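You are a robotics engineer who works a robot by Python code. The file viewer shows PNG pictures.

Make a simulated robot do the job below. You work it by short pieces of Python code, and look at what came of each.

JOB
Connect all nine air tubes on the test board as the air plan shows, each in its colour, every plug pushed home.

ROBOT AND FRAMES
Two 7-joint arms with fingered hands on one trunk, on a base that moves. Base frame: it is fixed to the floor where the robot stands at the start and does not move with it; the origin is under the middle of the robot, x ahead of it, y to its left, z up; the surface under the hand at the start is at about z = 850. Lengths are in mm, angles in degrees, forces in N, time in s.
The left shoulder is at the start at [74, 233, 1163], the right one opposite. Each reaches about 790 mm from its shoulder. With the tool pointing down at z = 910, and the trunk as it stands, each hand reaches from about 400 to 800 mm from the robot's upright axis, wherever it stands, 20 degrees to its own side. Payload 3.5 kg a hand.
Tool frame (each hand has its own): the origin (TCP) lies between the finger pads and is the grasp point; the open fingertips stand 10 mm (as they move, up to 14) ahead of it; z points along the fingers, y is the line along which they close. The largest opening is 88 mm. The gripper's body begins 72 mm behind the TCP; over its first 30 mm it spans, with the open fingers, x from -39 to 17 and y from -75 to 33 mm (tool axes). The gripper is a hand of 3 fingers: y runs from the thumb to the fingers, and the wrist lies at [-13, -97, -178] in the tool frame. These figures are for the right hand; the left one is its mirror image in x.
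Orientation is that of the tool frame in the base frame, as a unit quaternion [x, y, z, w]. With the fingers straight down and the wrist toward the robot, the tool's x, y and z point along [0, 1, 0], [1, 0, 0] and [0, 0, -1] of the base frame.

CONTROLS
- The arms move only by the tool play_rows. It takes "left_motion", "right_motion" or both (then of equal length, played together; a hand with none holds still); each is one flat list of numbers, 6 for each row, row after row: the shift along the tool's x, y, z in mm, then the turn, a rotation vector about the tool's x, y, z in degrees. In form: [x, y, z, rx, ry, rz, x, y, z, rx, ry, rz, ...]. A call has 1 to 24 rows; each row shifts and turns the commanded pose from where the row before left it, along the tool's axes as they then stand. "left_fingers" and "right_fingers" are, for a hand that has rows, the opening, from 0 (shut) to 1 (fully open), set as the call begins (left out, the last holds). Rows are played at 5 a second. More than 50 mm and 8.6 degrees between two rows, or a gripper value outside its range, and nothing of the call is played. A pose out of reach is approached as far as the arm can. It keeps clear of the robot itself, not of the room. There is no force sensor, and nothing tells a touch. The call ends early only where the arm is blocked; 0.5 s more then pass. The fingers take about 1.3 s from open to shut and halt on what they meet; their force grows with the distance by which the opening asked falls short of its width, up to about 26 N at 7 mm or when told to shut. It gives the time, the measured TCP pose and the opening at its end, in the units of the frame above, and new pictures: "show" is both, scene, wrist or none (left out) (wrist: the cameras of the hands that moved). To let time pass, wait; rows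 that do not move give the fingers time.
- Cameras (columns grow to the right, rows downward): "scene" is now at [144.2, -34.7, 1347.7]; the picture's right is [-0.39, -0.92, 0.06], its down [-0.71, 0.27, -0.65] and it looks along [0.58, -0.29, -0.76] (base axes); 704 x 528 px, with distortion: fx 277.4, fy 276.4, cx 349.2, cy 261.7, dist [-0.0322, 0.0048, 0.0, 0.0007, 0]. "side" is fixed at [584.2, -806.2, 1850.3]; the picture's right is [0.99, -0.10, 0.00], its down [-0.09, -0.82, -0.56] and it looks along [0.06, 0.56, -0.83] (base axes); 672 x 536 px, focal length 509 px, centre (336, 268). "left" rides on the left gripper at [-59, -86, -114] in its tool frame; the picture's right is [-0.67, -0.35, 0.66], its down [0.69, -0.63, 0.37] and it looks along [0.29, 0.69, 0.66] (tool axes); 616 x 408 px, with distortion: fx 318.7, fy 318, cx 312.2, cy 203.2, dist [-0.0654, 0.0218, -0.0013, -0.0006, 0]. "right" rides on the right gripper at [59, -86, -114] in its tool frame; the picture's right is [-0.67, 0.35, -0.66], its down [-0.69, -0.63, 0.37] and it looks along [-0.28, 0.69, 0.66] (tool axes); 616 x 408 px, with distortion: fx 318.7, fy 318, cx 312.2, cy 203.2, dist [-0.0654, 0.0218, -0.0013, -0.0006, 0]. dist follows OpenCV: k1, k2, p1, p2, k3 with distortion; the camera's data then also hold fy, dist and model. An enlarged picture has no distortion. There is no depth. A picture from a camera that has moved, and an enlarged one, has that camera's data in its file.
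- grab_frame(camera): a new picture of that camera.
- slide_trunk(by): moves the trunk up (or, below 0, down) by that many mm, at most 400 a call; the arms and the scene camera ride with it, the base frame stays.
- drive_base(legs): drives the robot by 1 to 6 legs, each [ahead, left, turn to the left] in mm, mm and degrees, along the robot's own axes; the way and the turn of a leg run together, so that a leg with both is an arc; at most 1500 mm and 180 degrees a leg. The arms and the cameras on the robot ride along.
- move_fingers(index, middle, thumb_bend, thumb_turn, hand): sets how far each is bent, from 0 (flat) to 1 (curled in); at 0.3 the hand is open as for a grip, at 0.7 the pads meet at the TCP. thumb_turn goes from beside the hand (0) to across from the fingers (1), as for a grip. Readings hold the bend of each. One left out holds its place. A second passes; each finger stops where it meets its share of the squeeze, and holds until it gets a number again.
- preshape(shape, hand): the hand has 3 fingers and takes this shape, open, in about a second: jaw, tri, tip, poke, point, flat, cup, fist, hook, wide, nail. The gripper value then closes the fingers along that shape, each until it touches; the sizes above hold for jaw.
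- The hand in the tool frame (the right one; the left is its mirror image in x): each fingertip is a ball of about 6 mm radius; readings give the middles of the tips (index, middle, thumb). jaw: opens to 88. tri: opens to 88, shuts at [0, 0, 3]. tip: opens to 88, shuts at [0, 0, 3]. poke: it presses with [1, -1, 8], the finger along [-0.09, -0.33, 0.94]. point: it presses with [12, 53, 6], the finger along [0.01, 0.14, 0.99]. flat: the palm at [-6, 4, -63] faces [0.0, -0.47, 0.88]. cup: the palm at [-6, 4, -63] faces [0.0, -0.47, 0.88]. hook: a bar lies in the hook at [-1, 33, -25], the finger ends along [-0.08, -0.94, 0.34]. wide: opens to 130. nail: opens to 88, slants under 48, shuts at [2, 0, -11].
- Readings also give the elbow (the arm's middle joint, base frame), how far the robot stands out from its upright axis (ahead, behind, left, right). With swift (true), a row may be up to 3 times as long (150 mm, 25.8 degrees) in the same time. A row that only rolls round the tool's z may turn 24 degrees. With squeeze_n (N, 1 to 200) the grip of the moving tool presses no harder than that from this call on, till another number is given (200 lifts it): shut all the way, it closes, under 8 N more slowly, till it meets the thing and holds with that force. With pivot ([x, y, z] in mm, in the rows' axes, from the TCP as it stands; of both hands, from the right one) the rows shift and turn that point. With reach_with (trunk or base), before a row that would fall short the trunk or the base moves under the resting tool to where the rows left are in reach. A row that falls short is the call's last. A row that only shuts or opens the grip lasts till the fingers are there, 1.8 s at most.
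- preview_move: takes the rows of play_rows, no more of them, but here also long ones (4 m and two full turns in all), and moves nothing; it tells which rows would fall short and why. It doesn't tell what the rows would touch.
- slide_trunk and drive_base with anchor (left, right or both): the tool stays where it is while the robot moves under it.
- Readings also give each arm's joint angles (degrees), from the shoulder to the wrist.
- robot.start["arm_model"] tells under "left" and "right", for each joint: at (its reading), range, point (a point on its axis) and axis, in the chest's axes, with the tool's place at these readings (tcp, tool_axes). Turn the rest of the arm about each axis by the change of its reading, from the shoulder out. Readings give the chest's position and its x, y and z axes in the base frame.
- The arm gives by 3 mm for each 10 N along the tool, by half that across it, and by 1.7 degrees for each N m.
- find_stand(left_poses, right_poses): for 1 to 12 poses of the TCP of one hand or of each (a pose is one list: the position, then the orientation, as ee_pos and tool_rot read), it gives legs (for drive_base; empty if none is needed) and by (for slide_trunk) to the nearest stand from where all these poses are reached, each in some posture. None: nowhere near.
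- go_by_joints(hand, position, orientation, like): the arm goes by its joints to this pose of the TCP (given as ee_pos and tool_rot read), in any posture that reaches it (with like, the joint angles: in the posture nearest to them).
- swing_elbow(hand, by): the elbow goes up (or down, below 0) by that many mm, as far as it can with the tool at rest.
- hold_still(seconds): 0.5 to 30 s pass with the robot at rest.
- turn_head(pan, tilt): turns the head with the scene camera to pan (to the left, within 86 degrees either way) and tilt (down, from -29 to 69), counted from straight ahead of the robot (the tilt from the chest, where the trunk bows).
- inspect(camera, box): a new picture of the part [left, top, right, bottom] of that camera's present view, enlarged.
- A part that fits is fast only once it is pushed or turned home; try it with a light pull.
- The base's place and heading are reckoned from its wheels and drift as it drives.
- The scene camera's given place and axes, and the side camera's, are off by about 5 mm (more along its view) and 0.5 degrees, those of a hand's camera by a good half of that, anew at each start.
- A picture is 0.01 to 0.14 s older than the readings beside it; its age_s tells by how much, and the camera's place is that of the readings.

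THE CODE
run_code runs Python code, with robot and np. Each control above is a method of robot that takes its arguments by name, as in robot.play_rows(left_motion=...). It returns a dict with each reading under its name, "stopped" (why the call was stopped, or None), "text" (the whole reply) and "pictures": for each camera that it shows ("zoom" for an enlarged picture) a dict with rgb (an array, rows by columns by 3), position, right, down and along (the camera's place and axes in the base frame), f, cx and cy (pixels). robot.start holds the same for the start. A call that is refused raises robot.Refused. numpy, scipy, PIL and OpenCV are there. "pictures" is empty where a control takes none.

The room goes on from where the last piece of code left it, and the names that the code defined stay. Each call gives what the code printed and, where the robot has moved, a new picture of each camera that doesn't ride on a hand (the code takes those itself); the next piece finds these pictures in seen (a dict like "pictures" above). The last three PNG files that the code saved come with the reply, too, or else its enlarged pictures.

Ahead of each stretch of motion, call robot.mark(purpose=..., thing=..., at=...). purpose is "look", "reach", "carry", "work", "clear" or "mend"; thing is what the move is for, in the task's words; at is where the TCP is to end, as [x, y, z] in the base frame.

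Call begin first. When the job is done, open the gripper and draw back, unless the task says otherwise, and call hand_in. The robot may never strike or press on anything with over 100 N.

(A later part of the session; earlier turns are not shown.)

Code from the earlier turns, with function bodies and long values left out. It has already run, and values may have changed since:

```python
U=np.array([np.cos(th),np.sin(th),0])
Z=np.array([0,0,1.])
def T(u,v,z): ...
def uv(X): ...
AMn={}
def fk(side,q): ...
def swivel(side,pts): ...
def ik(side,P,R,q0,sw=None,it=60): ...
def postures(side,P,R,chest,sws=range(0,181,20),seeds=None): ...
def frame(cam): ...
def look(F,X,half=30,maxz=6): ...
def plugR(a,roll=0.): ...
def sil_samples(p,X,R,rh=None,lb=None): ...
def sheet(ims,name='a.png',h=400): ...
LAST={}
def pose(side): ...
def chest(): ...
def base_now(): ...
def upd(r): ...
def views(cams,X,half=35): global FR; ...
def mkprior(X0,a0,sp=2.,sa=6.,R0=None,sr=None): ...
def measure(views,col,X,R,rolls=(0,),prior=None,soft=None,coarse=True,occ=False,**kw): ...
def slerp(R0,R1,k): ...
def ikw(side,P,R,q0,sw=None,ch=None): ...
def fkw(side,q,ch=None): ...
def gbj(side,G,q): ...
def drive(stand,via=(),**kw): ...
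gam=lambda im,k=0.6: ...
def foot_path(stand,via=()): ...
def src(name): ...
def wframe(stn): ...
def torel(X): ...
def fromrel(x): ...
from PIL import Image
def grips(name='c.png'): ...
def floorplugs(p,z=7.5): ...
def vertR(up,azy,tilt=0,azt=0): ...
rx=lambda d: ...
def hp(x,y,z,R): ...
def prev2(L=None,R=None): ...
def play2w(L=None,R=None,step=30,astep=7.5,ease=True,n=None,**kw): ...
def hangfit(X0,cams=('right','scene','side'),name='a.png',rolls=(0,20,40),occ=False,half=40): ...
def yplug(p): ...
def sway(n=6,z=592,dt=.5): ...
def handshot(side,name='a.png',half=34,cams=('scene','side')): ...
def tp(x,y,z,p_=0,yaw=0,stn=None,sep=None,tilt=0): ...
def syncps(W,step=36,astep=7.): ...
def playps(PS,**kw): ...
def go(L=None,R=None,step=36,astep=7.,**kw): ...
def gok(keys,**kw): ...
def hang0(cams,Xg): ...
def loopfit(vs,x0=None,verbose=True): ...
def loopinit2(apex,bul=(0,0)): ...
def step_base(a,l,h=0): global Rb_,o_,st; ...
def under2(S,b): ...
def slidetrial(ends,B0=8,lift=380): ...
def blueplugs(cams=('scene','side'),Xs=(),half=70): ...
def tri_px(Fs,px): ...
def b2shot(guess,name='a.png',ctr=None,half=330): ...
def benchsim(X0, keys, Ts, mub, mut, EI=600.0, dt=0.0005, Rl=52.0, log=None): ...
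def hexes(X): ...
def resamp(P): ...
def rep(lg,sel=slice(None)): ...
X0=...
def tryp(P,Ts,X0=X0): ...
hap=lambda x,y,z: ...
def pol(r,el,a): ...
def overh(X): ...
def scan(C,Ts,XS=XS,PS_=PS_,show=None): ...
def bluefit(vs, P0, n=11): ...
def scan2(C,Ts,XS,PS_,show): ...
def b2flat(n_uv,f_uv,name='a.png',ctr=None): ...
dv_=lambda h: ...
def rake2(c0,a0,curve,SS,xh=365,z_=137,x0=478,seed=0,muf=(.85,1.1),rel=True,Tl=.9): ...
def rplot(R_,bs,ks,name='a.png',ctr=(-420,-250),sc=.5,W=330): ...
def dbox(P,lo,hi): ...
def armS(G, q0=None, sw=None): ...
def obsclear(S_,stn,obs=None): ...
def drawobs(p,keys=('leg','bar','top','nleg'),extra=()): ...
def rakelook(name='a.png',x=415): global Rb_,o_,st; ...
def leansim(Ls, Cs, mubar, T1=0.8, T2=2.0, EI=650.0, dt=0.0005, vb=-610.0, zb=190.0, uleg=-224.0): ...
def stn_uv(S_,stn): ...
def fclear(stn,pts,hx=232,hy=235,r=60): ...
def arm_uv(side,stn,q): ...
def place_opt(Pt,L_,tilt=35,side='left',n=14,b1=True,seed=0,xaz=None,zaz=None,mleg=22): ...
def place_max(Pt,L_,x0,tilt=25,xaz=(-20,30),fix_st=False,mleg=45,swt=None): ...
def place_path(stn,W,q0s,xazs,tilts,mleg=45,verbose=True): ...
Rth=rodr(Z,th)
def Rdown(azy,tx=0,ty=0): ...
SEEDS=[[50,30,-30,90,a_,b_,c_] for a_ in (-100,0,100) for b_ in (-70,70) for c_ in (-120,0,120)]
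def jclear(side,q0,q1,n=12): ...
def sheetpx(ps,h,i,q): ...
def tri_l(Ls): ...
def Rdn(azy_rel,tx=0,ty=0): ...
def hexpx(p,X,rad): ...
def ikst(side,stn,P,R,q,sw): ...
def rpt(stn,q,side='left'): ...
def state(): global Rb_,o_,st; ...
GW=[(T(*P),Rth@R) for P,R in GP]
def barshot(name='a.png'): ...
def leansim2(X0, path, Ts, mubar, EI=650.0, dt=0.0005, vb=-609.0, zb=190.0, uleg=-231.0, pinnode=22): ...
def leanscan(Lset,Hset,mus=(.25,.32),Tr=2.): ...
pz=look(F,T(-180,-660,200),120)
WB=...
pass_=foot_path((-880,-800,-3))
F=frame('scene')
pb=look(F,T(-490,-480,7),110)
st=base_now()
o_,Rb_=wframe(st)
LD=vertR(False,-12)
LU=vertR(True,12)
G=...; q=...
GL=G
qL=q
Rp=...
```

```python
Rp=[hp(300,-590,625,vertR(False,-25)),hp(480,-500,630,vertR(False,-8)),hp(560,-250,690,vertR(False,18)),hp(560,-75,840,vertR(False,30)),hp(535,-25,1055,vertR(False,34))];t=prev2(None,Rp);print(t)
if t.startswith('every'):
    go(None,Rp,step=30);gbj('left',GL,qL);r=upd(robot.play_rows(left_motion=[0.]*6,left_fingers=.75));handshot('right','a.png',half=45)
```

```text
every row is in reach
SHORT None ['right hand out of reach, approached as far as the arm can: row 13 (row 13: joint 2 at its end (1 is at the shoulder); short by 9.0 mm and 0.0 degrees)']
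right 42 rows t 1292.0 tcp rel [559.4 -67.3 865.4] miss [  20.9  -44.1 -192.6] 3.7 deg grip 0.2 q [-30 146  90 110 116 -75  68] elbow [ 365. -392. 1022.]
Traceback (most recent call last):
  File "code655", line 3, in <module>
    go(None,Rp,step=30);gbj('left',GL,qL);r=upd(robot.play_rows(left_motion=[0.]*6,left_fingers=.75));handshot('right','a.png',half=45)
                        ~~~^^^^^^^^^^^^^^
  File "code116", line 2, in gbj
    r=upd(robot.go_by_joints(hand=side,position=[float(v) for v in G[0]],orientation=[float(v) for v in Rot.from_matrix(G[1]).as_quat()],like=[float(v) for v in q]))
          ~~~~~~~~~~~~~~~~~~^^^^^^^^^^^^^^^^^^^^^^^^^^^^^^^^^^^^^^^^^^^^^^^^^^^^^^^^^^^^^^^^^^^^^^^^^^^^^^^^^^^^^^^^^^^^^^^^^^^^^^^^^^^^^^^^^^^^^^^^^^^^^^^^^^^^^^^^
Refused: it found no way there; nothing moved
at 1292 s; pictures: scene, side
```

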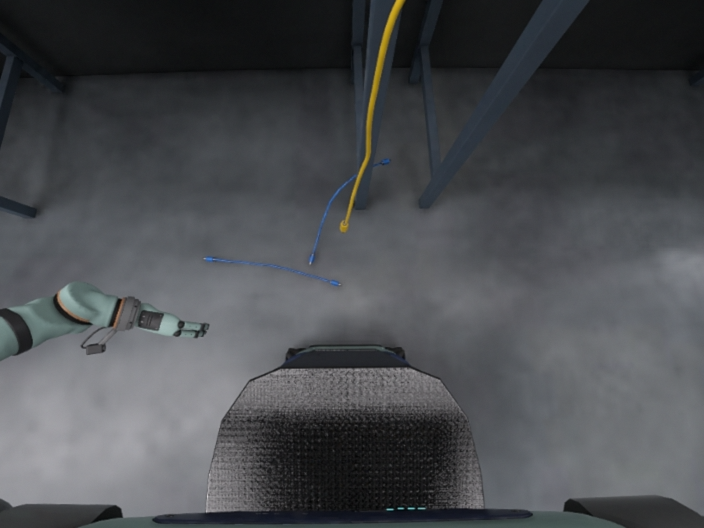

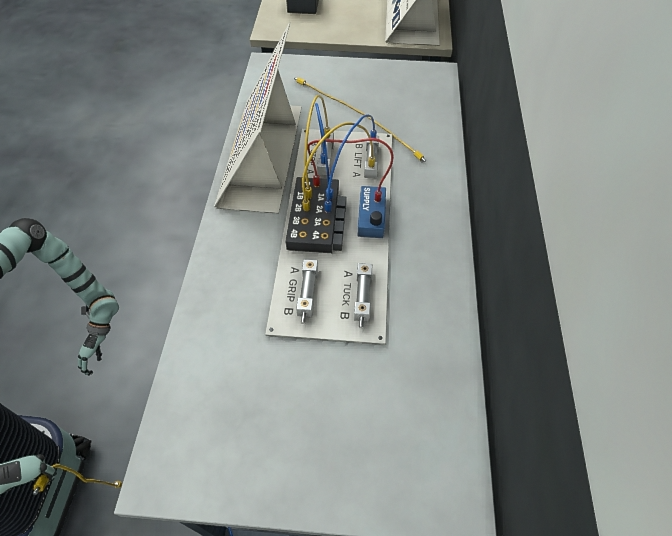

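```python
P,R=pose('right');q=np.array(LAST['right_joint angles'],float);sw0=swivel('right',fk('right',q)[2]);print(sw0,AMn['right']['lim'].tolist());pc,Rc=chest()
for sw in np.arange(sw0,-1,-15):
    q=ikw('right',P,R,q,sw);print(round(sw),q.round().astype(int).tolist(),torel(fk('right',q)[2][3]@Rc.T+pc).round())
ps=postures('right',*hp(535,-25,1055,vertR(False,34)),chest(),range(20,141,30),SEEDS+[[120,40,-90,90,100,-80,60]])
for p in ps: print(p['sw'],p['q'].round().astype(int).tolist(),'lim %.0f'%p['lim'])
```

```text
124.16613954867069 [[-66.0, 170.0], [-23.0, 147.0], [-147.0, 147.0], [2.0, 144.0], [-164.0, 164.0], [-164.0, 164.0], [-172.0, 172.0]]
124 [-30, 146, 90, 110, 116, -75, 68] [ 368. -391. 1025.]
ik miss 11.8
109 [-49, 147, 112, 110, 112, -89, 74] [ 388. -399.  979.]
ik miss 61.1
94 [-65, 147, 132, 111, 111, -106, 80] [ 392. -413.  937.]
ik miss 148.2
79 [-66, 147, 147, 115, 116, -130, 92] [ 388. -417.  939.]
ik miss 206.7
64 [-66, 147, 147, 117, 137, -164, 118] [ 388. -417.  939.]
ik miss 234.1
49 [-66, 147, 147, 120, 164, -164, 172] [ 388. -417.  939.]
ik miss 241.9
34 [-66, 147, 147, 120, 164, -164, 172] [ 388. -417.  939.]
ik miss 252.4
19 [-66, 147, 147, 121, 164, -164, 172] [ 388. -417.  939.]
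ik miss 265.4
4 [-66, 147, 147, 122, 164, -164, 172] [ 388. -417.  939.]
110 [138, 43, -32, 88, 145, -151, 104] lim 13
110 [138, 43, -32, 88, -159, 151, 159] lim 5
140 [156, 57, -67, 89, 141, -110, 76] lim 14
at 1292 s; pictures: none, as the robot has not moved
```

```python
lim=AMn['right']['lim']
def trackq(side,q,Gs,sws):
    m=1e9;dq=0;em=0
    for G,sw in zip(Gs,sws):
        q0=q;q,e=ik(side,Rc.T@(G[0]-pc),Rc.T@G[1],q,sw,60);m=min(m,np.minimum(q-lim[:,0],lim[:,1]-q).min());dq=max(dq,np.abs(q-q0).max());em=max(em,e)
    return q,m,dq,em
G0=pose('right');q0=np.array(LAST['right_joint angles'],float)
for tgt in ((560,-200,760,20),(550,-280,720,12),(530,-360,690,5),(500,-440,660,-3),(460,-500,640,-10)):
    G1=hp(*tgt[:3],vertR(False,tgt[3]));Gs=[(G0[0]+(G1[0]-G0[0])*f,slerp(G0[1],G1[1],f)) for f in np.linspace(0,1,13)[1:]]
    q1,m1,_,e1=trackq('right',q0,Gs,[128]*12);q2,m2,dq,e2=trackq('right',q1,[G1]*16,np.linspace(124,55,16));print(tgt,q1.round().astype(int).tolist(),'->',q2.round().astype(int).tolist(),'lim %.0f dq %.0f err %.0f'%(m2,dq,e2))
```

```text
(560, -200, 760, 20) [3, 137, 29, 126, 98, -41, 66] -> [-66, 118, 147, 144, 91, -79, 78] lim 0 dq 17 err 286
(550, -280, 720, 12) [18, 138, 0, 130, 83, -28, 71] -> [45, 72, 5, 132, 97, -106, 71] lim 5 dq 128 err 0
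(530, -360, 690, 5) [27, 139, -25, 130, 62, -17, 81] -> [170, 142, -147, 132, 86, -87, 56] lim 0 dq 23 err 115
(500, -440, 660, -3) [33, 138, -45, 128, 27, -10, 108] -> [170, 147, -142, 127, 81, -75, 45] lim 0 dq 16 err 9
(460, -500, 640, -10) [41, 137, -63, 125, -13, -9, 144] -> [159, 147, -134, 124, 81, -67, 38] lim 0 dq 25 err 39
at 1292 s; pictures: none, as the robot has not moved
```

```python
G1=hp(550,-280,720,vertR(False,12));r=go(None,[G1],step=24)
q0=np.array(LAST['right_joint angles'],float);print('sw',swivel('right',fk('right',q0)[2]))
for sw in (50,65,75):
    q1=ikw('right',*pose('right'),[45,72,5,132,97,-106,71],sw);print(q1.round(),jclear('right',q0,q1,6)[:,:3].tolist())
```

```text
right 14 rows t 1298.7 tcp rel [ 549.1 -279.6  723.2] miss [-0.9  0.5  0.2] 0.5 deg grip 0.2 q [-46 114  76 127  88 -59  67] elbow [ 253. -510.  960.]
sw 97.47355117721335
[  46.   68.    7.  132.   98. -112.   72.] [[549, -279, 726], [544, -335, 745], [534, -372, 750], [527, -385, 742], [528, -371, 729], [537, -335, 720], [549, -280, 723]]
[ 44.  81.   1. 132.  95. -95.  70.] [[549, -279, 726], [546, -319, 739], [541, -346, 743], [537, -356, 740], [538, -347, 732], [542, -320, 725], [549, -280, 723]]
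[ 45.  90.  -3. 132.  94. -84.  69.] [[549, -279, 726], [547, -309, 735], [544, -328, 739], [542, -336, 736], [542, -329, 731], [545, -310, 726], [549, -280, 723]]
at 1299 s; pictures: scene, side
```

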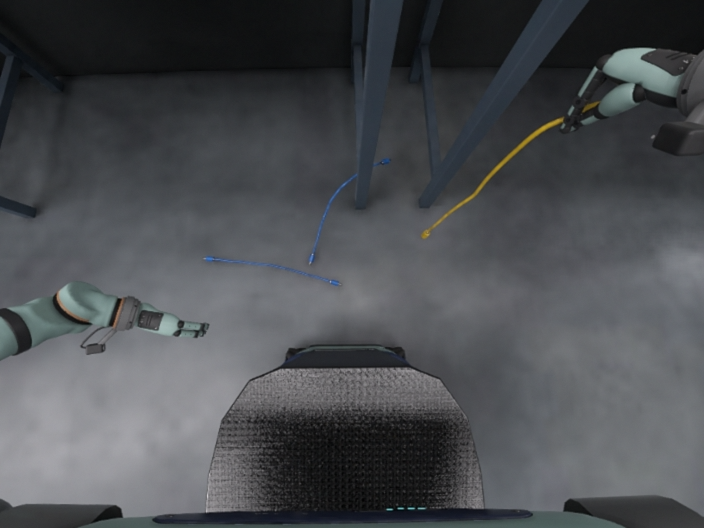

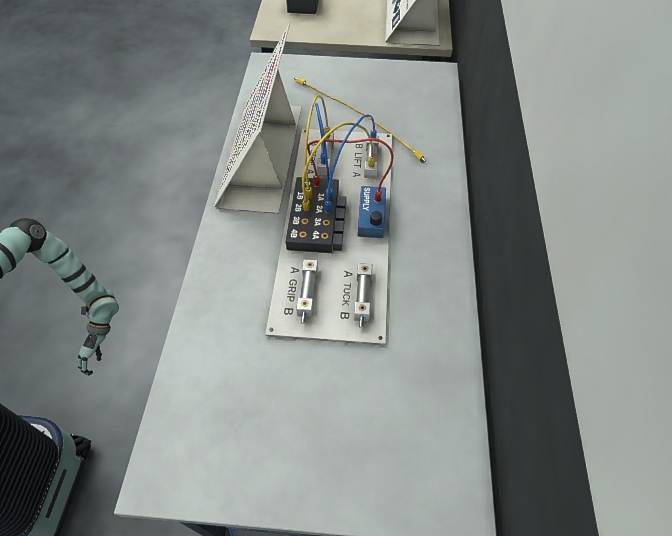

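```python
G2=hp(552,-150,745,vertR(False,24));q1=ikw('right',*G2,[60,60,-20,120,95,-95,68],75);print(q1.round(),jclear('right',q0,q1,6)[:,:3].tolist())
gbj('right',G2,q1)
Rp=[hp(555,-75,850,vertR(False,30)),hp(535,-25,1055,vertR(False,34))]
Lp=[hp(440,370,450,rx(-80)@vertR(False,-45)),hp(485,300,525,rx(-148)@LD),hp(522,150,560,LU)];print(prev2(None,Rp));print(prev2(Lp,None))
```

```text
[  80.   68.  -28.  133.   99. -108.   83.] [[549, -279, 726], [545, -331, 742], [539, -354, 741], [540, -340, 730], [548, -293, 722], [555, -224, 728], [552, -150, 748]]
right t 1304.9 at [-444.97 -703.09  747.5 ] q [  81   69  -30  133   99 -107   84] elbow [ -613. -1008.   822.]
every row is in reach
left hand would fall short: row 1, 2 (row 1: joint 6 at its end (1 is at the shoulder); short by 21.0 mm and 11.0 degrees; another posture of the arm reaches the last pose; with reach_with the robot looks for a place from which the rows are in reach)
at 1306 s; pictures: scene, side
```

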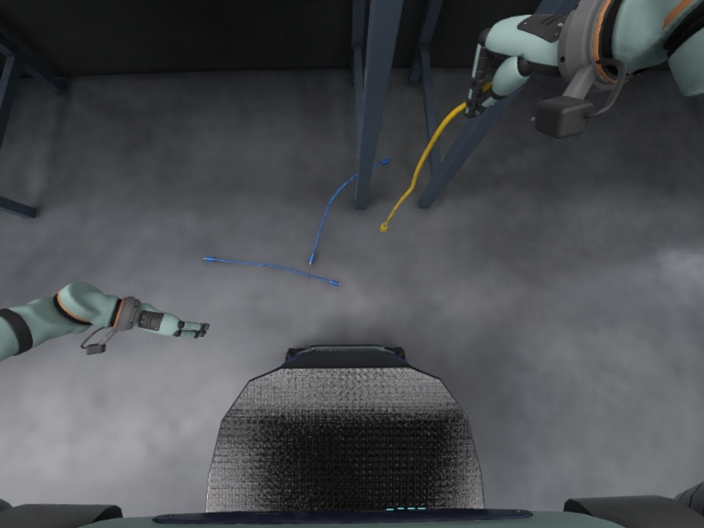

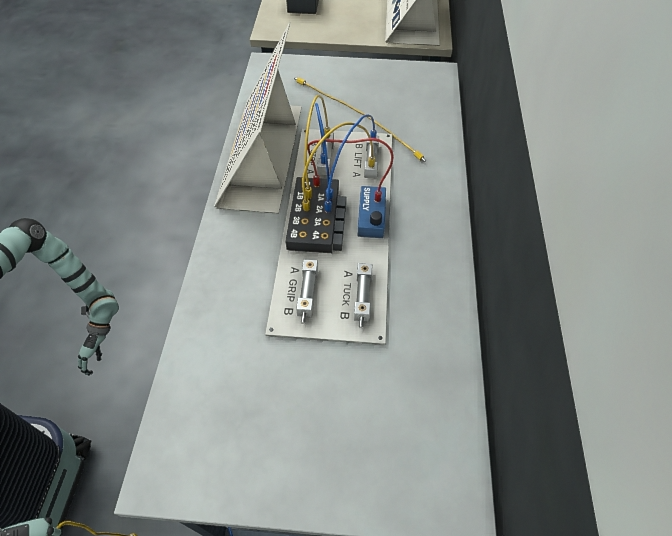

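```python
qa=np.array(LAST['left_joint angles'],float)
A1=[fkw('left',qa+(qL-qa)*f,chest()) for f in (.25,.5,.75,1)];print(prev2(A1,None)[:260])
A2=[hp(400,340,400,rx(-25)@vertR(False,-60)),hp(470,350,420,rx(-62)@LD),hp(470,385,465,rx(-92)@LD),hp(485,300,525,rx(-148)@LD),hp(522,150,560,LU)];print(prev2(A2,None)[:260])
A3=[hp(420,300,380,vertR(False,-50)),hp(470,300,400,rx(-20)@LD),hp(470,350,420,rx(-62)@LD),hp(470,385,465,rx(-92)@LD),hp(485,300,525,rx(-148)@LD),hp(522,150,560,LU)];print(prev2(A3,None)[:260])
ps=postures('left',*hp(527,105,595,LU),chest(),range(0,141,35),SEEDS)
for p in ps: print(p['sw'],p['q'].round().astype(int).tolist(),'lim %.0f'%p['lim'])
```

```text
every row is in reach
every row is in reach
every row is in reach
0 [37, -8, -6, 55, -138, -105, 2] lim 15
0 [37, -8, -6, 55, -24, 105, 117] lim 15
35 [42, 6, -36, 56, -102, -114, -8] lim 29
35 [42, 6, -36, 56, 2, 114, 97] lim 29
70 [54, 17, -66, 56, -60, -137, -4] lim 27
70 [54, 17, -66, 56, 17, 137, 73] lim 27
at 1309 s; pictures: scene, side
```

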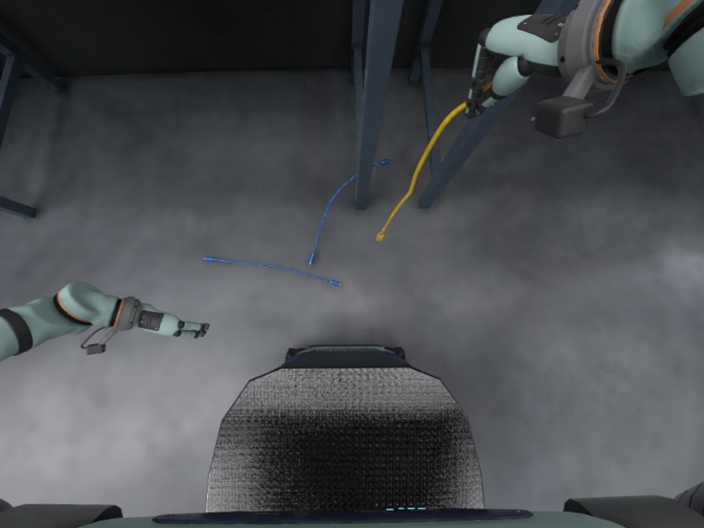

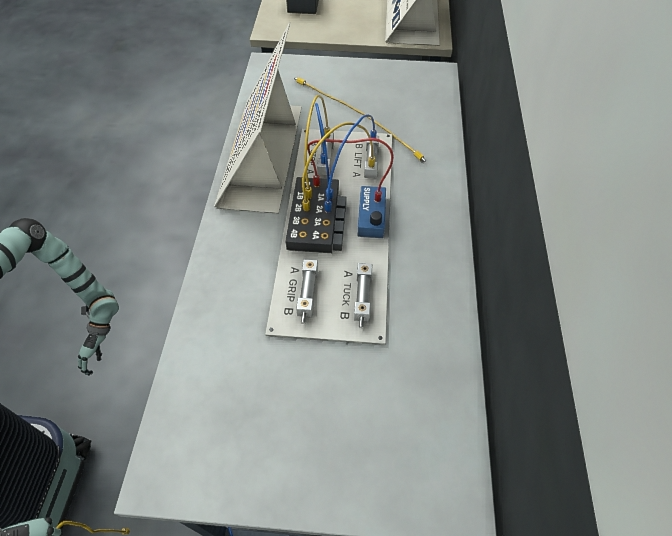

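```python
go(None,Rp,step=26)
GL=hp(525,135,590,LU);qL=ikw('left',*GL,[42,6,-36,56,-102,-114,-8],35);print(qL.round(),jclear('left',qa,qL,8)[:,[0,1,2,4]].tolist())
try: gbj('left',GL,qL)
except robot.Refused as e:
    print('refused',e);qm=qa+(qL-qa)*.5;gbj('left',fkw('left',qm,chest()),qm);gbj('left',GL,qL)
r=upd(robot.play_rows(left_motion=[0.]*6,left_fingers=.75));upd(robot.hold_still(seconds=2.))
Image.fromarray(gam(frame('left')['rgb'],.7)).save('a.png')
```

```text
right 17 rows t 1316.0 tcp rel [ 535.3  -27.  1058. ] miss [ 0.1 -2.   0. ] 0.3 deg grip 0.2 q [ 145   51  -46   89  141 -130   90] elbow [ 432. -308. 1050.]
[  40.    9.  -34.   58. -103. -113.   -6.] [[304, 339, 380, 317], [382, 338, 325, 304], [467, 334, 305, 287], [543, 326, 320, 265], [595, 311, 363, 239], [619, 286, 421, 210], [611, 250, 483, 181], [578, 199, 541, 151], [525, 135, 587, 124]]
refused it found no way there; nothing moved
left t 1318.3 at [-403.28 -242.46  361.8 ] q [ 31  44 -42  77 -77 -28   9] elbow [-784. -137.  628.]
left t 1320.4 at [-474.06 -419.24  586.4 ] q [  39    9  -33   60 -105 -112   -7] elbow [-761. -311.  570.]
at 1324 s; pictures: scene, side, a.png
```

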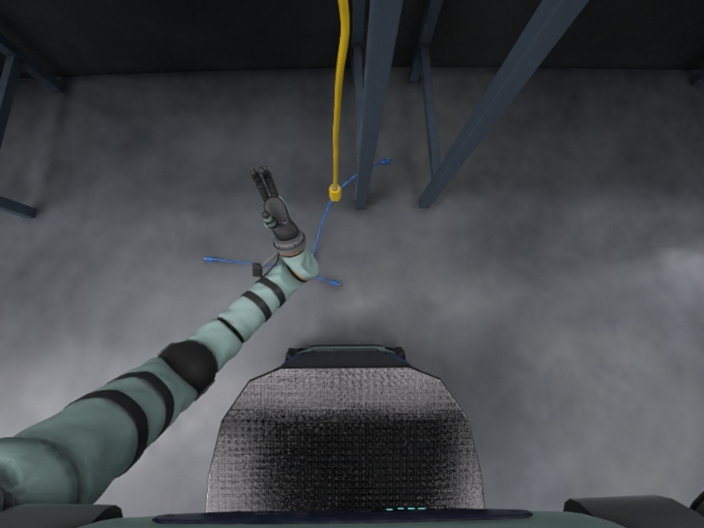

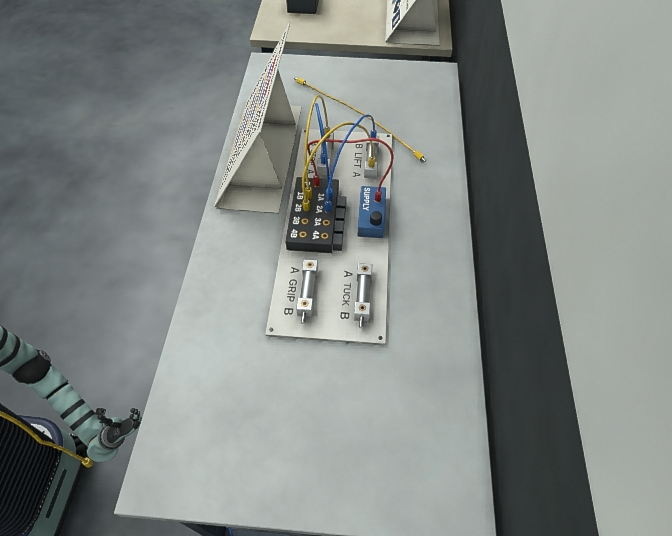

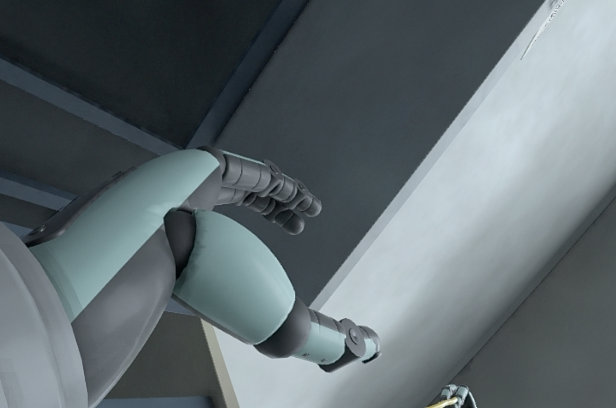

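```python
import linecache,time
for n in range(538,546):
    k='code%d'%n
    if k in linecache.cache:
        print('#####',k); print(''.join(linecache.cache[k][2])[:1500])
```

```text
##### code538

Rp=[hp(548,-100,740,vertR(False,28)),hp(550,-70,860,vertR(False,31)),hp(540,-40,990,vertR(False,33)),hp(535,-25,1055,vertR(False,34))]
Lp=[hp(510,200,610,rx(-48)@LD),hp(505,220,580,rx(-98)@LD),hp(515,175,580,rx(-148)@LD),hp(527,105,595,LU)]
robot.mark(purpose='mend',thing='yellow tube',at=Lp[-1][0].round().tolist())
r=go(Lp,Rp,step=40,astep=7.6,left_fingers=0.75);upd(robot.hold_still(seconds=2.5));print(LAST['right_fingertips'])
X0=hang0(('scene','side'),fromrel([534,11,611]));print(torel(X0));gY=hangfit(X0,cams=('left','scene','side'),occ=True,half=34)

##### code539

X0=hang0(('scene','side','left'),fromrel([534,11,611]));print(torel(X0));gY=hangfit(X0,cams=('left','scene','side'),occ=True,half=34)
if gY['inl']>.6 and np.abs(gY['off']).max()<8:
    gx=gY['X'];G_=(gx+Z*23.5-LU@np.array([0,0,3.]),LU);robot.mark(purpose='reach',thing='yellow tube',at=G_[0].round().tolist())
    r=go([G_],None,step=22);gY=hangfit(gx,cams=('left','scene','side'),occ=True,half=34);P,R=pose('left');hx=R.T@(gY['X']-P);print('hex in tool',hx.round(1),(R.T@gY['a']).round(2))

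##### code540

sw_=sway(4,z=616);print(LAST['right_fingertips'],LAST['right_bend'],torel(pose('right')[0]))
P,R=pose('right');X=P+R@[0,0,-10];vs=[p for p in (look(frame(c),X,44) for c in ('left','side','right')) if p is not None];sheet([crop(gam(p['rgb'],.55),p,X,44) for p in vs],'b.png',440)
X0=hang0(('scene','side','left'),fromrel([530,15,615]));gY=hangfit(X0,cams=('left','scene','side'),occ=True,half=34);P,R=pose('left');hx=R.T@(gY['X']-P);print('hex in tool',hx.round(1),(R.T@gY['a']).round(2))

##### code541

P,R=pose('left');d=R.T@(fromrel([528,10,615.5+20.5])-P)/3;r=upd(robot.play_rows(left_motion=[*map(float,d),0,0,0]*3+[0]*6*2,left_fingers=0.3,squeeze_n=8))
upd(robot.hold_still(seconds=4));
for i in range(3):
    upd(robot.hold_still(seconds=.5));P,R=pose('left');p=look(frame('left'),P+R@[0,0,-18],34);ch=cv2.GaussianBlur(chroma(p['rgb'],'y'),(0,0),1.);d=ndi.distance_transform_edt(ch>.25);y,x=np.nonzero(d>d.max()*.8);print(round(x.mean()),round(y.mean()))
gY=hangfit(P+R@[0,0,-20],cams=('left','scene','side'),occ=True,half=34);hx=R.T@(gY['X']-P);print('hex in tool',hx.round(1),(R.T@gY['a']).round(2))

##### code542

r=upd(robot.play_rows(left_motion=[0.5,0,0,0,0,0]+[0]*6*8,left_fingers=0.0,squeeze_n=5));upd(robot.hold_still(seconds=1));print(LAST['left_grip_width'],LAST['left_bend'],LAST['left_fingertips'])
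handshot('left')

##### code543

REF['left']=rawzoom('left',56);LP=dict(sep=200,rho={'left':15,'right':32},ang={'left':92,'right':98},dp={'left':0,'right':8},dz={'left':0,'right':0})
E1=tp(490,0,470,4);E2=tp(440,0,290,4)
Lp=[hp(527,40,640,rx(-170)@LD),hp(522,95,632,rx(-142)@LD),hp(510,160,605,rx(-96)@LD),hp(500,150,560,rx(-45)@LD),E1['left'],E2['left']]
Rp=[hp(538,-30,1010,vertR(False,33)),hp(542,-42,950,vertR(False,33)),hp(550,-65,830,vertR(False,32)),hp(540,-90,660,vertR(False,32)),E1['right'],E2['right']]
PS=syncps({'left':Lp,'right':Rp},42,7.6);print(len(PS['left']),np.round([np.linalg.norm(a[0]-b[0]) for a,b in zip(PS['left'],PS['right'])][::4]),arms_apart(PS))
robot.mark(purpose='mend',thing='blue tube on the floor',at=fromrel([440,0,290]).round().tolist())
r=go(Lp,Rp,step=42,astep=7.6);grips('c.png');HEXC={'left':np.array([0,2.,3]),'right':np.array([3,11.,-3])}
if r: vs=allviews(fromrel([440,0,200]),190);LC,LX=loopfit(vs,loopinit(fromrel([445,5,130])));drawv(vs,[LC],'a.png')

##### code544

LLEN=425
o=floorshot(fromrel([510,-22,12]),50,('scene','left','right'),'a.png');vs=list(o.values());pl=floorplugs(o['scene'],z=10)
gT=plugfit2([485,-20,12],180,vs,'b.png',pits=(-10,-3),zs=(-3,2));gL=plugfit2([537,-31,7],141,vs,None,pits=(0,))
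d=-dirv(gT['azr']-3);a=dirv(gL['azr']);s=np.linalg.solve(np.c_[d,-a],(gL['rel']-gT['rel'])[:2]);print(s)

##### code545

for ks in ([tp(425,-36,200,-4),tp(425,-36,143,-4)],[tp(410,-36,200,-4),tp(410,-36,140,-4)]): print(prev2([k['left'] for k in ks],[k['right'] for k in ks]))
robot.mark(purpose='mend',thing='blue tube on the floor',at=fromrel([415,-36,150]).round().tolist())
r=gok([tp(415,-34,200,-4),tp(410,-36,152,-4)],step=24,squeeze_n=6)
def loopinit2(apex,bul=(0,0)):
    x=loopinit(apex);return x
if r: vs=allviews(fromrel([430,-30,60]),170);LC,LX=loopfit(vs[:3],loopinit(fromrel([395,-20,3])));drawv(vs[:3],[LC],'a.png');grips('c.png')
at 1324 s; pictures: none, as the robot has not moved
```

```python
sw_=sway(4,z=616)
X0=hang0(('scene','side','left'),fromrel([530,10,613]));print(torel(X0));gY=hangfit(X0,cams=('left','scene','side'),occ=True,half=34)
P,R=pose('left');print(torel(P),LAST['left_grip_width'],LAST['right_fingertips'])
grips('c.png')
```

```text
1330.7 [[511.4, 21.1], [529.1, 26.7], [515.9, 15.2], [517.6, 26.7]] mean [518.5  22.4] sd [6.5 4.8]
Traceback (most recent call last):
  File "code665", line 2, in <module>
    X0=hang0(('scene','side','left'),fromrel([530,10,613]));print(torel(X0));gY=hangfit(X0,cams=('left','scene','side'),occ=True,half=34)
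  File "code532", line 5, in hang0
    p=look(frame(c),Xg,60);ch=cv2.GaussianBlur(chroma(p['rgb'],'y'),(0,0),1.);d=ndi.distance_transform_edt(ch>.25);y,x=np.nonzero(d>d.max()*.85);Ls.append(ray(p,(x.mean(),y.mean())))
                                                      ~^^^^^^^
TypeError: 'NoneType' object is not subscriptable
at 1333 s; pictures: scene, side, 4041_zoom.png, 4043_zoom.png
```

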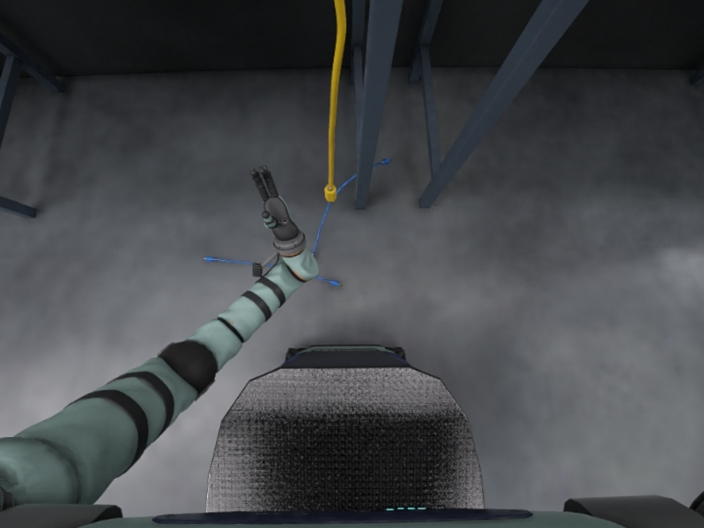

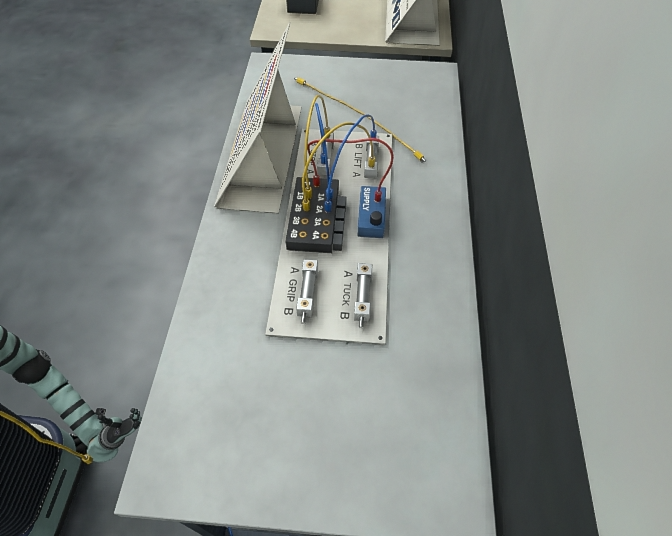

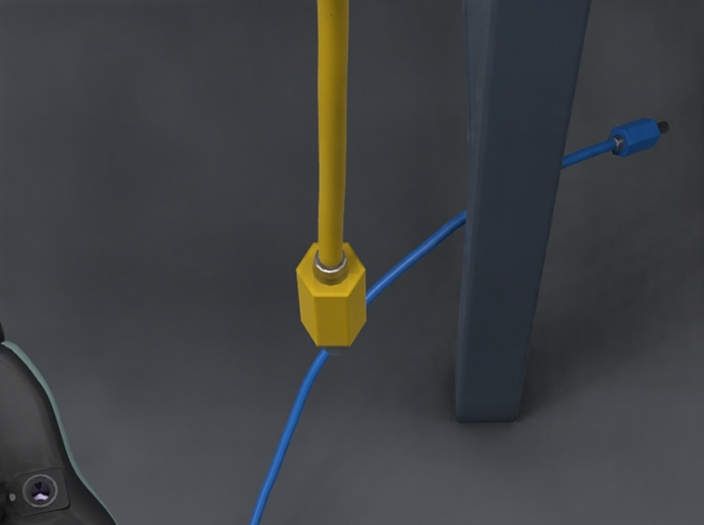

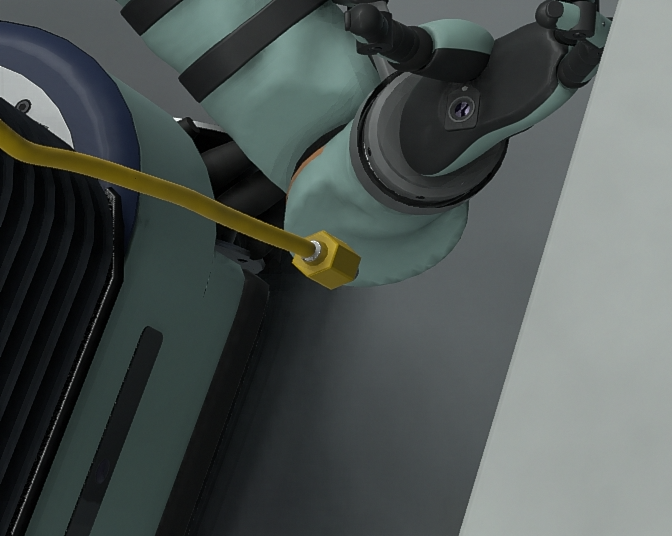

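```python
upd(robot.hold_still(seconds=12));sw_=sway(5,z=616,dt=.5)
X0=hang0(('scene','side'),fromrel([520,20,613]));print(torel(X0));gY=hangfit(X0,cams=('scene','side'),occ=True,half=34)
P,R=pose('left');print(torel(P),LAST['left_grip_width'],LAST['right_fingertips']);print((Rb_.T@R).round(2))
grips('c.png')
```

```text
1352.8 [[525.4, 25.3], [513.4, 16.9], [527.3, 25.1], [516.3, 20.0], [521.2, 21.2]] mean [520.7  21.7] sd [5.3 3.2]
[512.14  10.21 605.14]
Traceback (most recent call last):
  File "code666", line 2, in <module>
    X0=hang0(('scene','side'),fromrel([520,20,613]));print(torel(X0));gY=hangfit(X0,cams=('scene','side'),occ=True,half=34)
                                                                         ~~~~~~~^^^^^^^^^^^^^^^^^^^^^^^^^^^^^^^^^^^^^^^^^^^
  File "code518", line 3, in hangfit
    vs=views(list(cams),X0,half);g=measure(vs,'y',X0,plugR(-Z+1e-3*U,0),rolls=rolls,prior=mkprior(X0,-Z,10,8),soft=[0]+[2.5]*(len(vs)-1),occ=occ)
                                   ~~~~~~~^^^^^^^^^^^^^^^^^^^^^^^^^^^^^^^^^^^^^^^^^^^^^^^^^^^^^^^^^^^^^^^^^^^^^^^^^^^^^^^^^^^^^^^^^^^^^^^^^^^^^^^
TypeError: unsupported operand type(s) for +: 'dict' and 'int'
at 1353 s; pictures: scene, side, 4060_zoom.png, 4063_zoom.png, 4064_zoom.png
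```

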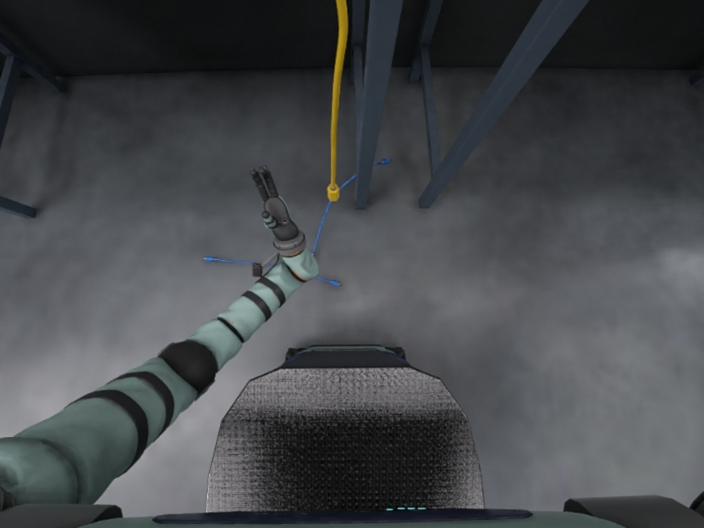

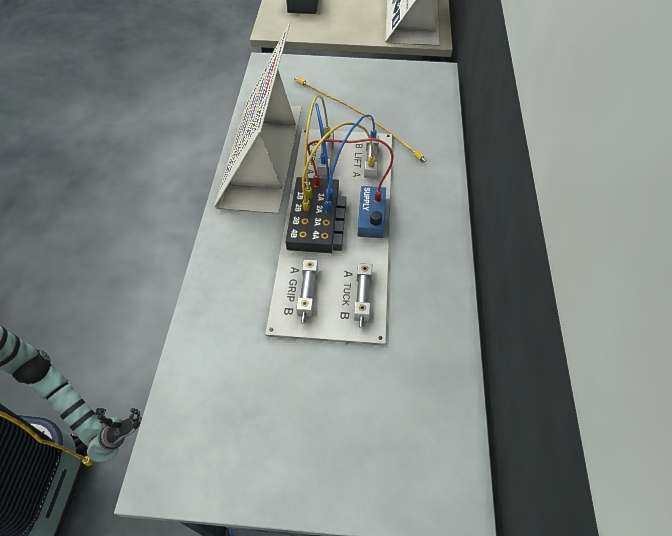

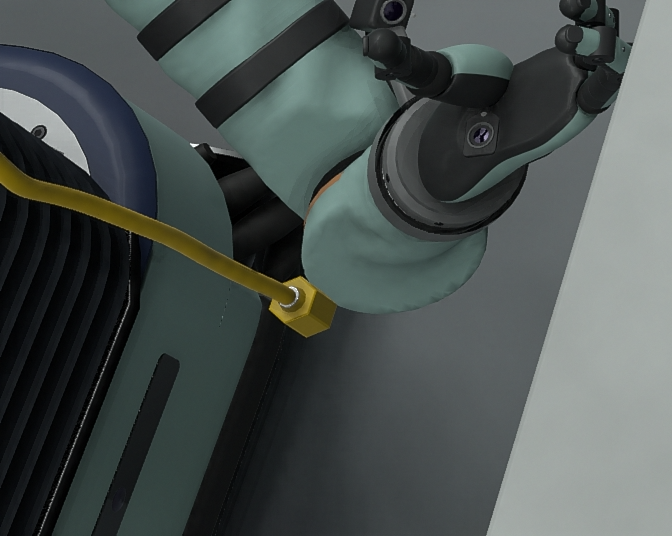

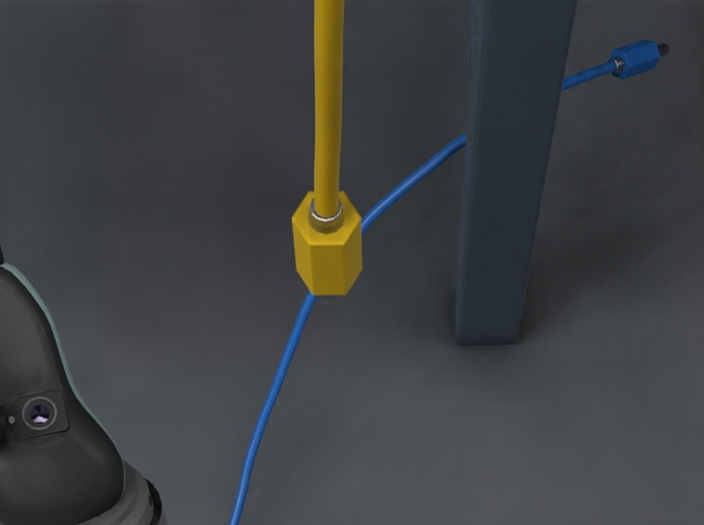

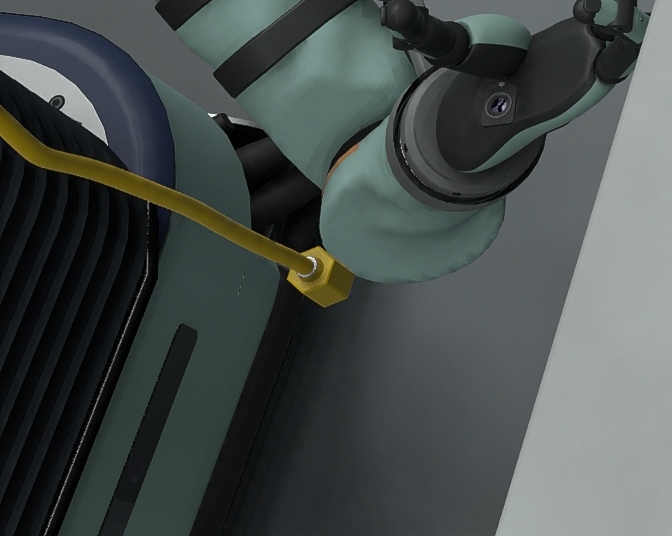

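```python
import traceback,types,dis
try:
    vs=views(['scene','side'],X0,34);g=measure(vs,'y',X0,plugR(-Z+1e-3*U,0),rolls=(0,),prior=mkprior(X0,-Z,10,8),soft=[0,2.5],occ=True)
except Exception as e:
    for f in traceback.extract_tb(e.__traceback__): print(f.filename,f.lineno,f.name,f.line)
print(measure,getattr(measure,'__code__',None))
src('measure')
# audit: for each function, globals it calls that are no longer callable
G=globals()
def names(co):
    out=set()
    ins=list(dis.get_instructions(co))
    for i in ins:
        if i.opname=='LOAD_GLOBAL': out.add((i.argval,bool(i.arg&1)))
    for c in co.co_consts:
        if isinstance(c,types.CodeType): out|=names(c)
    return out
bad={}
for n,f in list(G.items()):
    if isinstance(f,types.FunctionType) and f.__globals__ is G:
        for m,call in names(f.__code__):
            if call and m in G and not callable(G[m]) and not isinstance(G[m],types.ModuleType): bad.setdefault(m,[]).append(n)
print({k:(type(G[k]).__name__,v[:8]) for k,v in bad.items()})
Image.new('RGB',(8,8)).save('a.png')
```

```text
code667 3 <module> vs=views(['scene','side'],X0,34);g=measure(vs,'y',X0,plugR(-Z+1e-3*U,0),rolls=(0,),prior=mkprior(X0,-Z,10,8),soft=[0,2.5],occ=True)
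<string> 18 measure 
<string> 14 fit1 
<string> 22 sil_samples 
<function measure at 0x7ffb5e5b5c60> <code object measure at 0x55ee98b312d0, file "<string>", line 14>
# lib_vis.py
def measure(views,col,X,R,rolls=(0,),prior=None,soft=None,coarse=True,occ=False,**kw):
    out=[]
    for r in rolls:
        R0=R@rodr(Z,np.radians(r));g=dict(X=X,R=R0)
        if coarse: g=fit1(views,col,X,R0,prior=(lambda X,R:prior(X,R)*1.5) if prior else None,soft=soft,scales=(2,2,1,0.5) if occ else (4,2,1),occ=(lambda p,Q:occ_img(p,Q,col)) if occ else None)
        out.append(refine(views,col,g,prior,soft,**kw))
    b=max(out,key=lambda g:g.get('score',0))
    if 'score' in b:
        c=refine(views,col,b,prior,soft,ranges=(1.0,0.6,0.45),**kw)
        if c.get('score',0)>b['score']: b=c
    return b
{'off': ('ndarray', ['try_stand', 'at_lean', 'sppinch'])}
at 1353 s; pictures: a.png
```

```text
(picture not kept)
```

```python
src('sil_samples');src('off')
print({m:type(G[m]).__name__ for m,c in names(sil_samples.__code__) if m in G})
# all library globals (functions defined by exec) and their current types
lib={}
for n,f in list(G.items()):
    if isinstance(f,types.FunctionType) and f.__globals__ is G and f.__code__.co_filename=='<string>':
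        for m,call in names(f.__code__):
            if m in G and not callable(G[m]) and not isinstance(G[m],types.ModuleType): lib.setdefault(m,[]).append(n)
print({k:(type(G[k]).__name__,getattr(G[k],'shape',None),v[:3]) for k,v in lib.items()})
import os;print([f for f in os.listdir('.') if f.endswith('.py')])
```

```text
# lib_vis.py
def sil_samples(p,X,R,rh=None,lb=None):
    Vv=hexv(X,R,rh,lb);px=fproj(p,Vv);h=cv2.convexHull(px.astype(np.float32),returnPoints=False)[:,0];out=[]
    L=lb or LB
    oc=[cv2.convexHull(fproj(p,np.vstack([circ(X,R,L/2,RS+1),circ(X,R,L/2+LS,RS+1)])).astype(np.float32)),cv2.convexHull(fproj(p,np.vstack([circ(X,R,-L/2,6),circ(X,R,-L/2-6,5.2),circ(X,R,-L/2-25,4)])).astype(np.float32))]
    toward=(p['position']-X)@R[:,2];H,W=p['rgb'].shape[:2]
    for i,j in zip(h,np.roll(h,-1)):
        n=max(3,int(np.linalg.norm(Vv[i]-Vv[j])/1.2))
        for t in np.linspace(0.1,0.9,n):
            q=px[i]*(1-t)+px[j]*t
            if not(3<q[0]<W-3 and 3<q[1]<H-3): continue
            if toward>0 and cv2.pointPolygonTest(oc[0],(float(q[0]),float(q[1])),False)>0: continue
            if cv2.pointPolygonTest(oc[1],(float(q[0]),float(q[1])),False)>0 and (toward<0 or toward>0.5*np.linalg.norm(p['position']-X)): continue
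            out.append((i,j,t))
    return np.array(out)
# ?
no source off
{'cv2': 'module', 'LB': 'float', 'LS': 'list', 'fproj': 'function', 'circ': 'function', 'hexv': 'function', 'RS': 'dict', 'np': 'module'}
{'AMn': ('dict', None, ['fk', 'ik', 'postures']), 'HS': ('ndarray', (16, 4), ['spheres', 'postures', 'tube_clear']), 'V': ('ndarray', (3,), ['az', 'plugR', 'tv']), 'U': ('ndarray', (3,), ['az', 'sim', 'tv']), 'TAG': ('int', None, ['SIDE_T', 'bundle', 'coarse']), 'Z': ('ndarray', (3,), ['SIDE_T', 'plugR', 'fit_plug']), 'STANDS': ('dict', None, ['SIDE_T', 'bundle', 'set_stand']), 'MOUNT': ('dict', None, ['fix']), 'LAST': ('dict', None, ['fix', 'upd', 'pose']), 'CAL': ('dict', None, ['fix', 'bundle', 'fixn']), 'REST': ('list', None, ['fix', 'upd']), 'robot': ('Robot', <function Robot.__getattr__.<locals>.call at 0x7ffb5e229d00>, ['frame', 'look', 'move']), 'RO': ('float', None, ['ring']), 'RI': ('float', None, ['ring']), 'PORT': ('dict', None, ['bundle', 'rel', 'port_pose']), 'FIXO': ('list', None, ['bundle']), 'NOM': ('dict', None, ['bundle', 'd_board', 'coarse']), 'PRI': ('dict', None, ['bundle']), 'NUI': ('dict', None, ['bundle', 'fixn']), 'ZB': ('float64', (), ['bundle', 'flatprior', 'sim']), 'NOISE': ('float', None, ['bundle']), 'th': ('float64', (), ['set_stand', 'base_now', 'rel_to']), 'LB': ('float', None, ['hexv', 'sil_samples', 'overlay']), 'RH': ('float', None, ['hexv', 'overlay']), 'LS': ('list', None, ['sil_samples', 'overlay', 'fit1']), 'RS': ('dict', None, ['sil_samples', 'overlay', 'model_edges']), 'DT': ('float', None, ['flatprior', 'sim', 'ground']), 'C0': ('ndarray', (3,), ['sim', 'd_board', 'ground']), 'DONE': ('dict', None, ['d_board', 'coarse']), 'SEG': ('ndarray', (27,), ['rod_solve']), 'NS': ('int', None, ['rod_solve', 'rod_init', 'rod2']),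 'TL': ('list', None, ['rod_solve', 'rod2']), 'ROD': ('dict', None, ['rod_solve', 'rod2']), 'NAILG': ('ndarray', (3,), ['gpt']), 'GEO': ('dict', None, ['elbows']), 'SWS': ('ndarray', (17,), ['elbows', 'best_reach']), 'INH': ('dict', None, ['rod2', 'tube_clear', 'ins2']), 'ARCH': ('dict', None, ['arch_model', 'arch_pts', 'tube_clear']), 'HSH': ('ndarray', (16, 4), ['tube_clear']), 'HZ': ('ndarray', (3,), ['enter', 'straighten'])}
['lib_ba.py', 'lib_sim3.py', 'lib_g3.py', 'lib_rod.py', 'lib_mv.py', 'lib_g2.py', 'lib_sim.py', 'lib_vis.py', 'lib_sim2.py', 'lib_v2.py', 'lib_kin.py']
at 1353 s; pictures: none, as the robot has not moved
```

```python
import re,ast
alltxt={f:open(f).read() for f in os.listdir('.') if f.startswith('lib_')}
codes={int(k[4:]):''.join(v[2]) for k,v in linecache.cache.items() if k.startswith('code') and k[4:].isdigit()}
def assigns(name):
    out=[]
    for n in sorted(codes):
        try: tr=ast.parse(codes[n])
        except: continue
        def walk(body):
            for s in body:
                if isinstance(s,(ast.FunctionDef,ast.ClassDef)):
                    if s.name==name: out.append((n,'def'))
                    continue
                if isinstance(s,ast.Assign):
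                    for t in s.targets:
                        if any(isinstance(x,ast.Name) and x.id==name and isinstance(x.ctx,ast.Store) for x in ast.walk(t)): out.append((n,ast.unparse(s)[:70]))
                if isinstance(s,ast.For) and any(isinstance(x,ast.Name) and x.id==name for x in ast.walk(s.target)): out.append((n,'for'))
                for fld in ('body','orelse','finalbody'):
                    if hasattr(s,fld) and isinstance(getattr(s,fld),list): walk(getattr(s,fld))
        walk(tr.body)
    return out
for m in ['LS','RS','TL','th','LB','RH','RO','RI','HS','HSH','HZ','SEG','NS','ROD','DT','C0','NOISE','SWS','NAILG','REST','FIXO','PRI','NUI','GEO','off']:
    d=[l.strip()[:110] for t in alltxt.values() for l in t.split('\n') if re.search(r'(^|;)%s=(?!=)'%m,l) and not l.startswith(' ')]
    print(m,'|',d[:1],'|',assigns(m)[-3:])
print(min(codes),len(codes))
```

```text
LS | [] | [(65, 'LS = 14.4'), (604, 'LS = [(-491, -465), (-460, -465), (-430, -462), (-436, -395), (-400, -'), (630, 'LS = [cB1 + d_ * b + n_ * l for b, l in ((72, 46), (72, 60), (72, 75),')]
RS | [] | [(17, 'RH, LB, LS, RS = (8.55, 26.0, 15.0, 3.5)'), (607, 'RS = {}')]
TL | ["NS=24;TL=440.;SEG=np.r_[19.,np.full(NS,TL/NS),31.,15.]   # from the held plug's centre: half body+collar, tube"] | [(611, 'TL = [12, 12, 15, 18, 20, 24, 26]'), (633, 'TL = [14, 18, 20, 24, 24]')]
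th | [] | [(9, 'th = np.arctan2(-0.184, 0.983)')]
LB | [] | [(17, 'RH, LB, LS, RS = (8.55, 26.0, 15.0, 3.5)')]
RH | ['RH=8.6'] | [(17, 'RH, LB, LS, RS = (8.55, 26.0, 15.0, 3.5)')]
RO | [] | [(15, 'RO = 8.45')]
RI | [] | []
HS | ['HS=np.array([[63,-97,-125,20],[30,-80,-130,10],[-13,-64,-134,43],[-13,-82,-158,45],[-10,-38,-105,26],[-8,-12,-'] | []
HSH | ['HSH=HS.copy();HSH[9,1]=27;HSH[14,1]=-22;HSH[15,1]=17;HSH[13,1]=-34'] | []
HZ | ['HZ=np.array([1,1,0.])'] | []
SEG | ["NS=24;TL=440.;SEG=np.r_[19.,np.full(NS,TL/NS),31.,15.]   # from the held plug's centre: half body+collar, tube"] | []
NS | ["NS=24;TL=440.;SEG=np.r_[19.,np.full(NS,TL/NS),31.,15.]   # from the held plug's centre: half body+collar, tube"] | []
ROD | ['ROD=dict(l3=0.0015e9,mp=40.,mu=0.6)   # EI/w (mm^3), plug weight in mm of tube'] | []
DT | [] | [(17, 'DT = 46.0')]
C0 | [] | [(9, 'C0 = np.array([621.5, 1.5, 0.0])')]
NOISE | ['NUI={};NOISE=0.6'] | []
SWS | ['SWS=np.arange(20,181,10.)'] | []
NAILG | ['NAILG=np.array([1.5,-1.5,-8.5])'] | [(118, 'NAILG = np.array([2.0, -3.0, -9.0])')]
REST | ['REST=[0]'] | []
FIXO | ['FIXO=[]'] | []
PRI | ["PRI={'left':(2.8,.28),'right':(2.8,.28),'scene':(5,.5),'side':(5,.5)}"] | []
NUI | ['NUI={};NOISE=0.6'] | []
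GEO | ['GEO={}'] | []
off | [] | [(20, 'for'), (226, 'def'), (640, 'off = Rth.T @ Rh @ [-4, 0, -17]')]
0 670
at 1353 s; pictures: none, as the robot has not moved
```

```python
LS=14.4;RS=3.5;TL=440.
def redef(n,name):
    for s in ast.parse(codes[n]).body:
        if isinstance(s,ast.FunctionDef) and s.name==name: exec(compile(ast.Module([s],[]),'code%d'%n,'exec'),G);return
redef(226,'off')
# index all top-level assignments
AS={}
def _walk(body,n):
    for s in body:
        if isinstance(s,(ast.FunctionDef,ast.ClassDef)): AS.setdefault(s.name,[]).append((n,'def'));continue
        if isinstance(s,ast.Assign):
            for t in s.targets:
                for x in ast.walk(t):
                    if isinstance(x,ast.Name) and isinstance(x.ctx,ast.Store): AS.setdefault(x.id,[]).append((n,'='))
        if isinstance(s,ast.For):
            for x in ast.walk(s.target):
                if isinstance(x,ast.Name): AS.setdefault(x.id,[]).append((n,'for'))
        for fld in ('body','orelse','finalbody'):
            if isinstance(getattr(s,fld,None),list): _walk(getattr(s,fld),n)
for n in sorted(codes):
    try: _walk(ast.parse(codes[n]).body,n)
    except: pass
def deps(f,seen_):
    if f in seen_ or not isinstance(G.get(f),types.FunctionType): return
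    seen_[f]=1
    for m,c in names(G[f].__code__): deps(m,seen_)
S_={}
for f in 'flat collar_pose hover_fit pinch lift_path chk neck plan_pick score standing side_pose flip_path flip_check move chk2 drive_check foot_path drive coarse reg free asim plan_from at_lean ins2 hand_clear stack rel2 play2 swing_up inbore press2 seatz stepz arch_model retreat backp turned carry_pose gbj tube_clear pinch_at rb'.split(): deps(f,S_)
rep_={}
for f in S_:
    fn=G[f].__code__.co_filename;nf=int(fn[4:]) if fn.startswith('code') else 0
    for m,c in names(G[f].__code__):
        a=AS.get(m,[])
        late=[x for x in a if x[0]>max(nf,330)]
        if late: rep_.setdefault(m,[set(),late[-2:],[x for x in a if x[0]<=330][-1:]])[0].add(f)
for m,v in rep_.items(): print(m,sorted(v[0])[:4],v[1],v[2])
print([(f,G[f].__code__.co_filename) for f in S_ if G[f].__code__.co_filename.startswith('code') and int(G[f].__code__.co_filename[4:])>330])
print([(n,[w for w in ('DONE[','press2') if w in codes[n]]) for n in sorted(codes) if 'DONE[' in codes[n]][-6:])
```

```text
rep ['chk', 'flat', 'hover_fit', 'pinch'] [(502, 'def'), (569, 'def')] []
V ['T', 'ae', 'arch_pts', 'az'] [(444, '='), (446, '=')] [(9, '=')]
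LS ['fit1', 'hidden', 'ins2', 'overlay'] [(604, '='), (630, '=')] [(65, '=')]
RS ['hidden', 'model_edges', 'overlay', 'plugmask'] [(607, '=')] [(17, '=')]
ray ['onz'] [(411, 'def'), (413, 'def')] [(5, 'def')]
d_stand ['asim', 'drive_check', 'hand_clear', 'margins'] [(387, 'def')] []
chest_at ['asim', 'plan_from', 'plan_pick', 'vsim'] [(433, 'def')] []
TL ['rod2', 'rod_solve'] [(611, '='), (633, '=')] []
foot_clear ['foot_path'] [(450, 'def')] [(276, 'def')]
FP ['foot_clear'] [(619, '='), (630, '=')] []
OBS ['register'] [(596, '=')] [(137, '=')]
off ['at_lean'] [(640, '=')] [(226, 'def')]
[('rep', 'code569'), ('hexes', 'code569'), ('ray', 'code413'), ('d_stand', 'code387'), ('d_next', 'code387'), ('chest_at', 'code433'), ('wframe', 'code340'), ('foot_clear', 'code450')]
[(75, ['DONE[']), (106, ['DONE[']), (169, ['DONE[']), (198, ['DONE[']), (241, ['DONE[']), (323, ['DONE['])]
at 1353 s; pictures: none, as the robot has not moved
```

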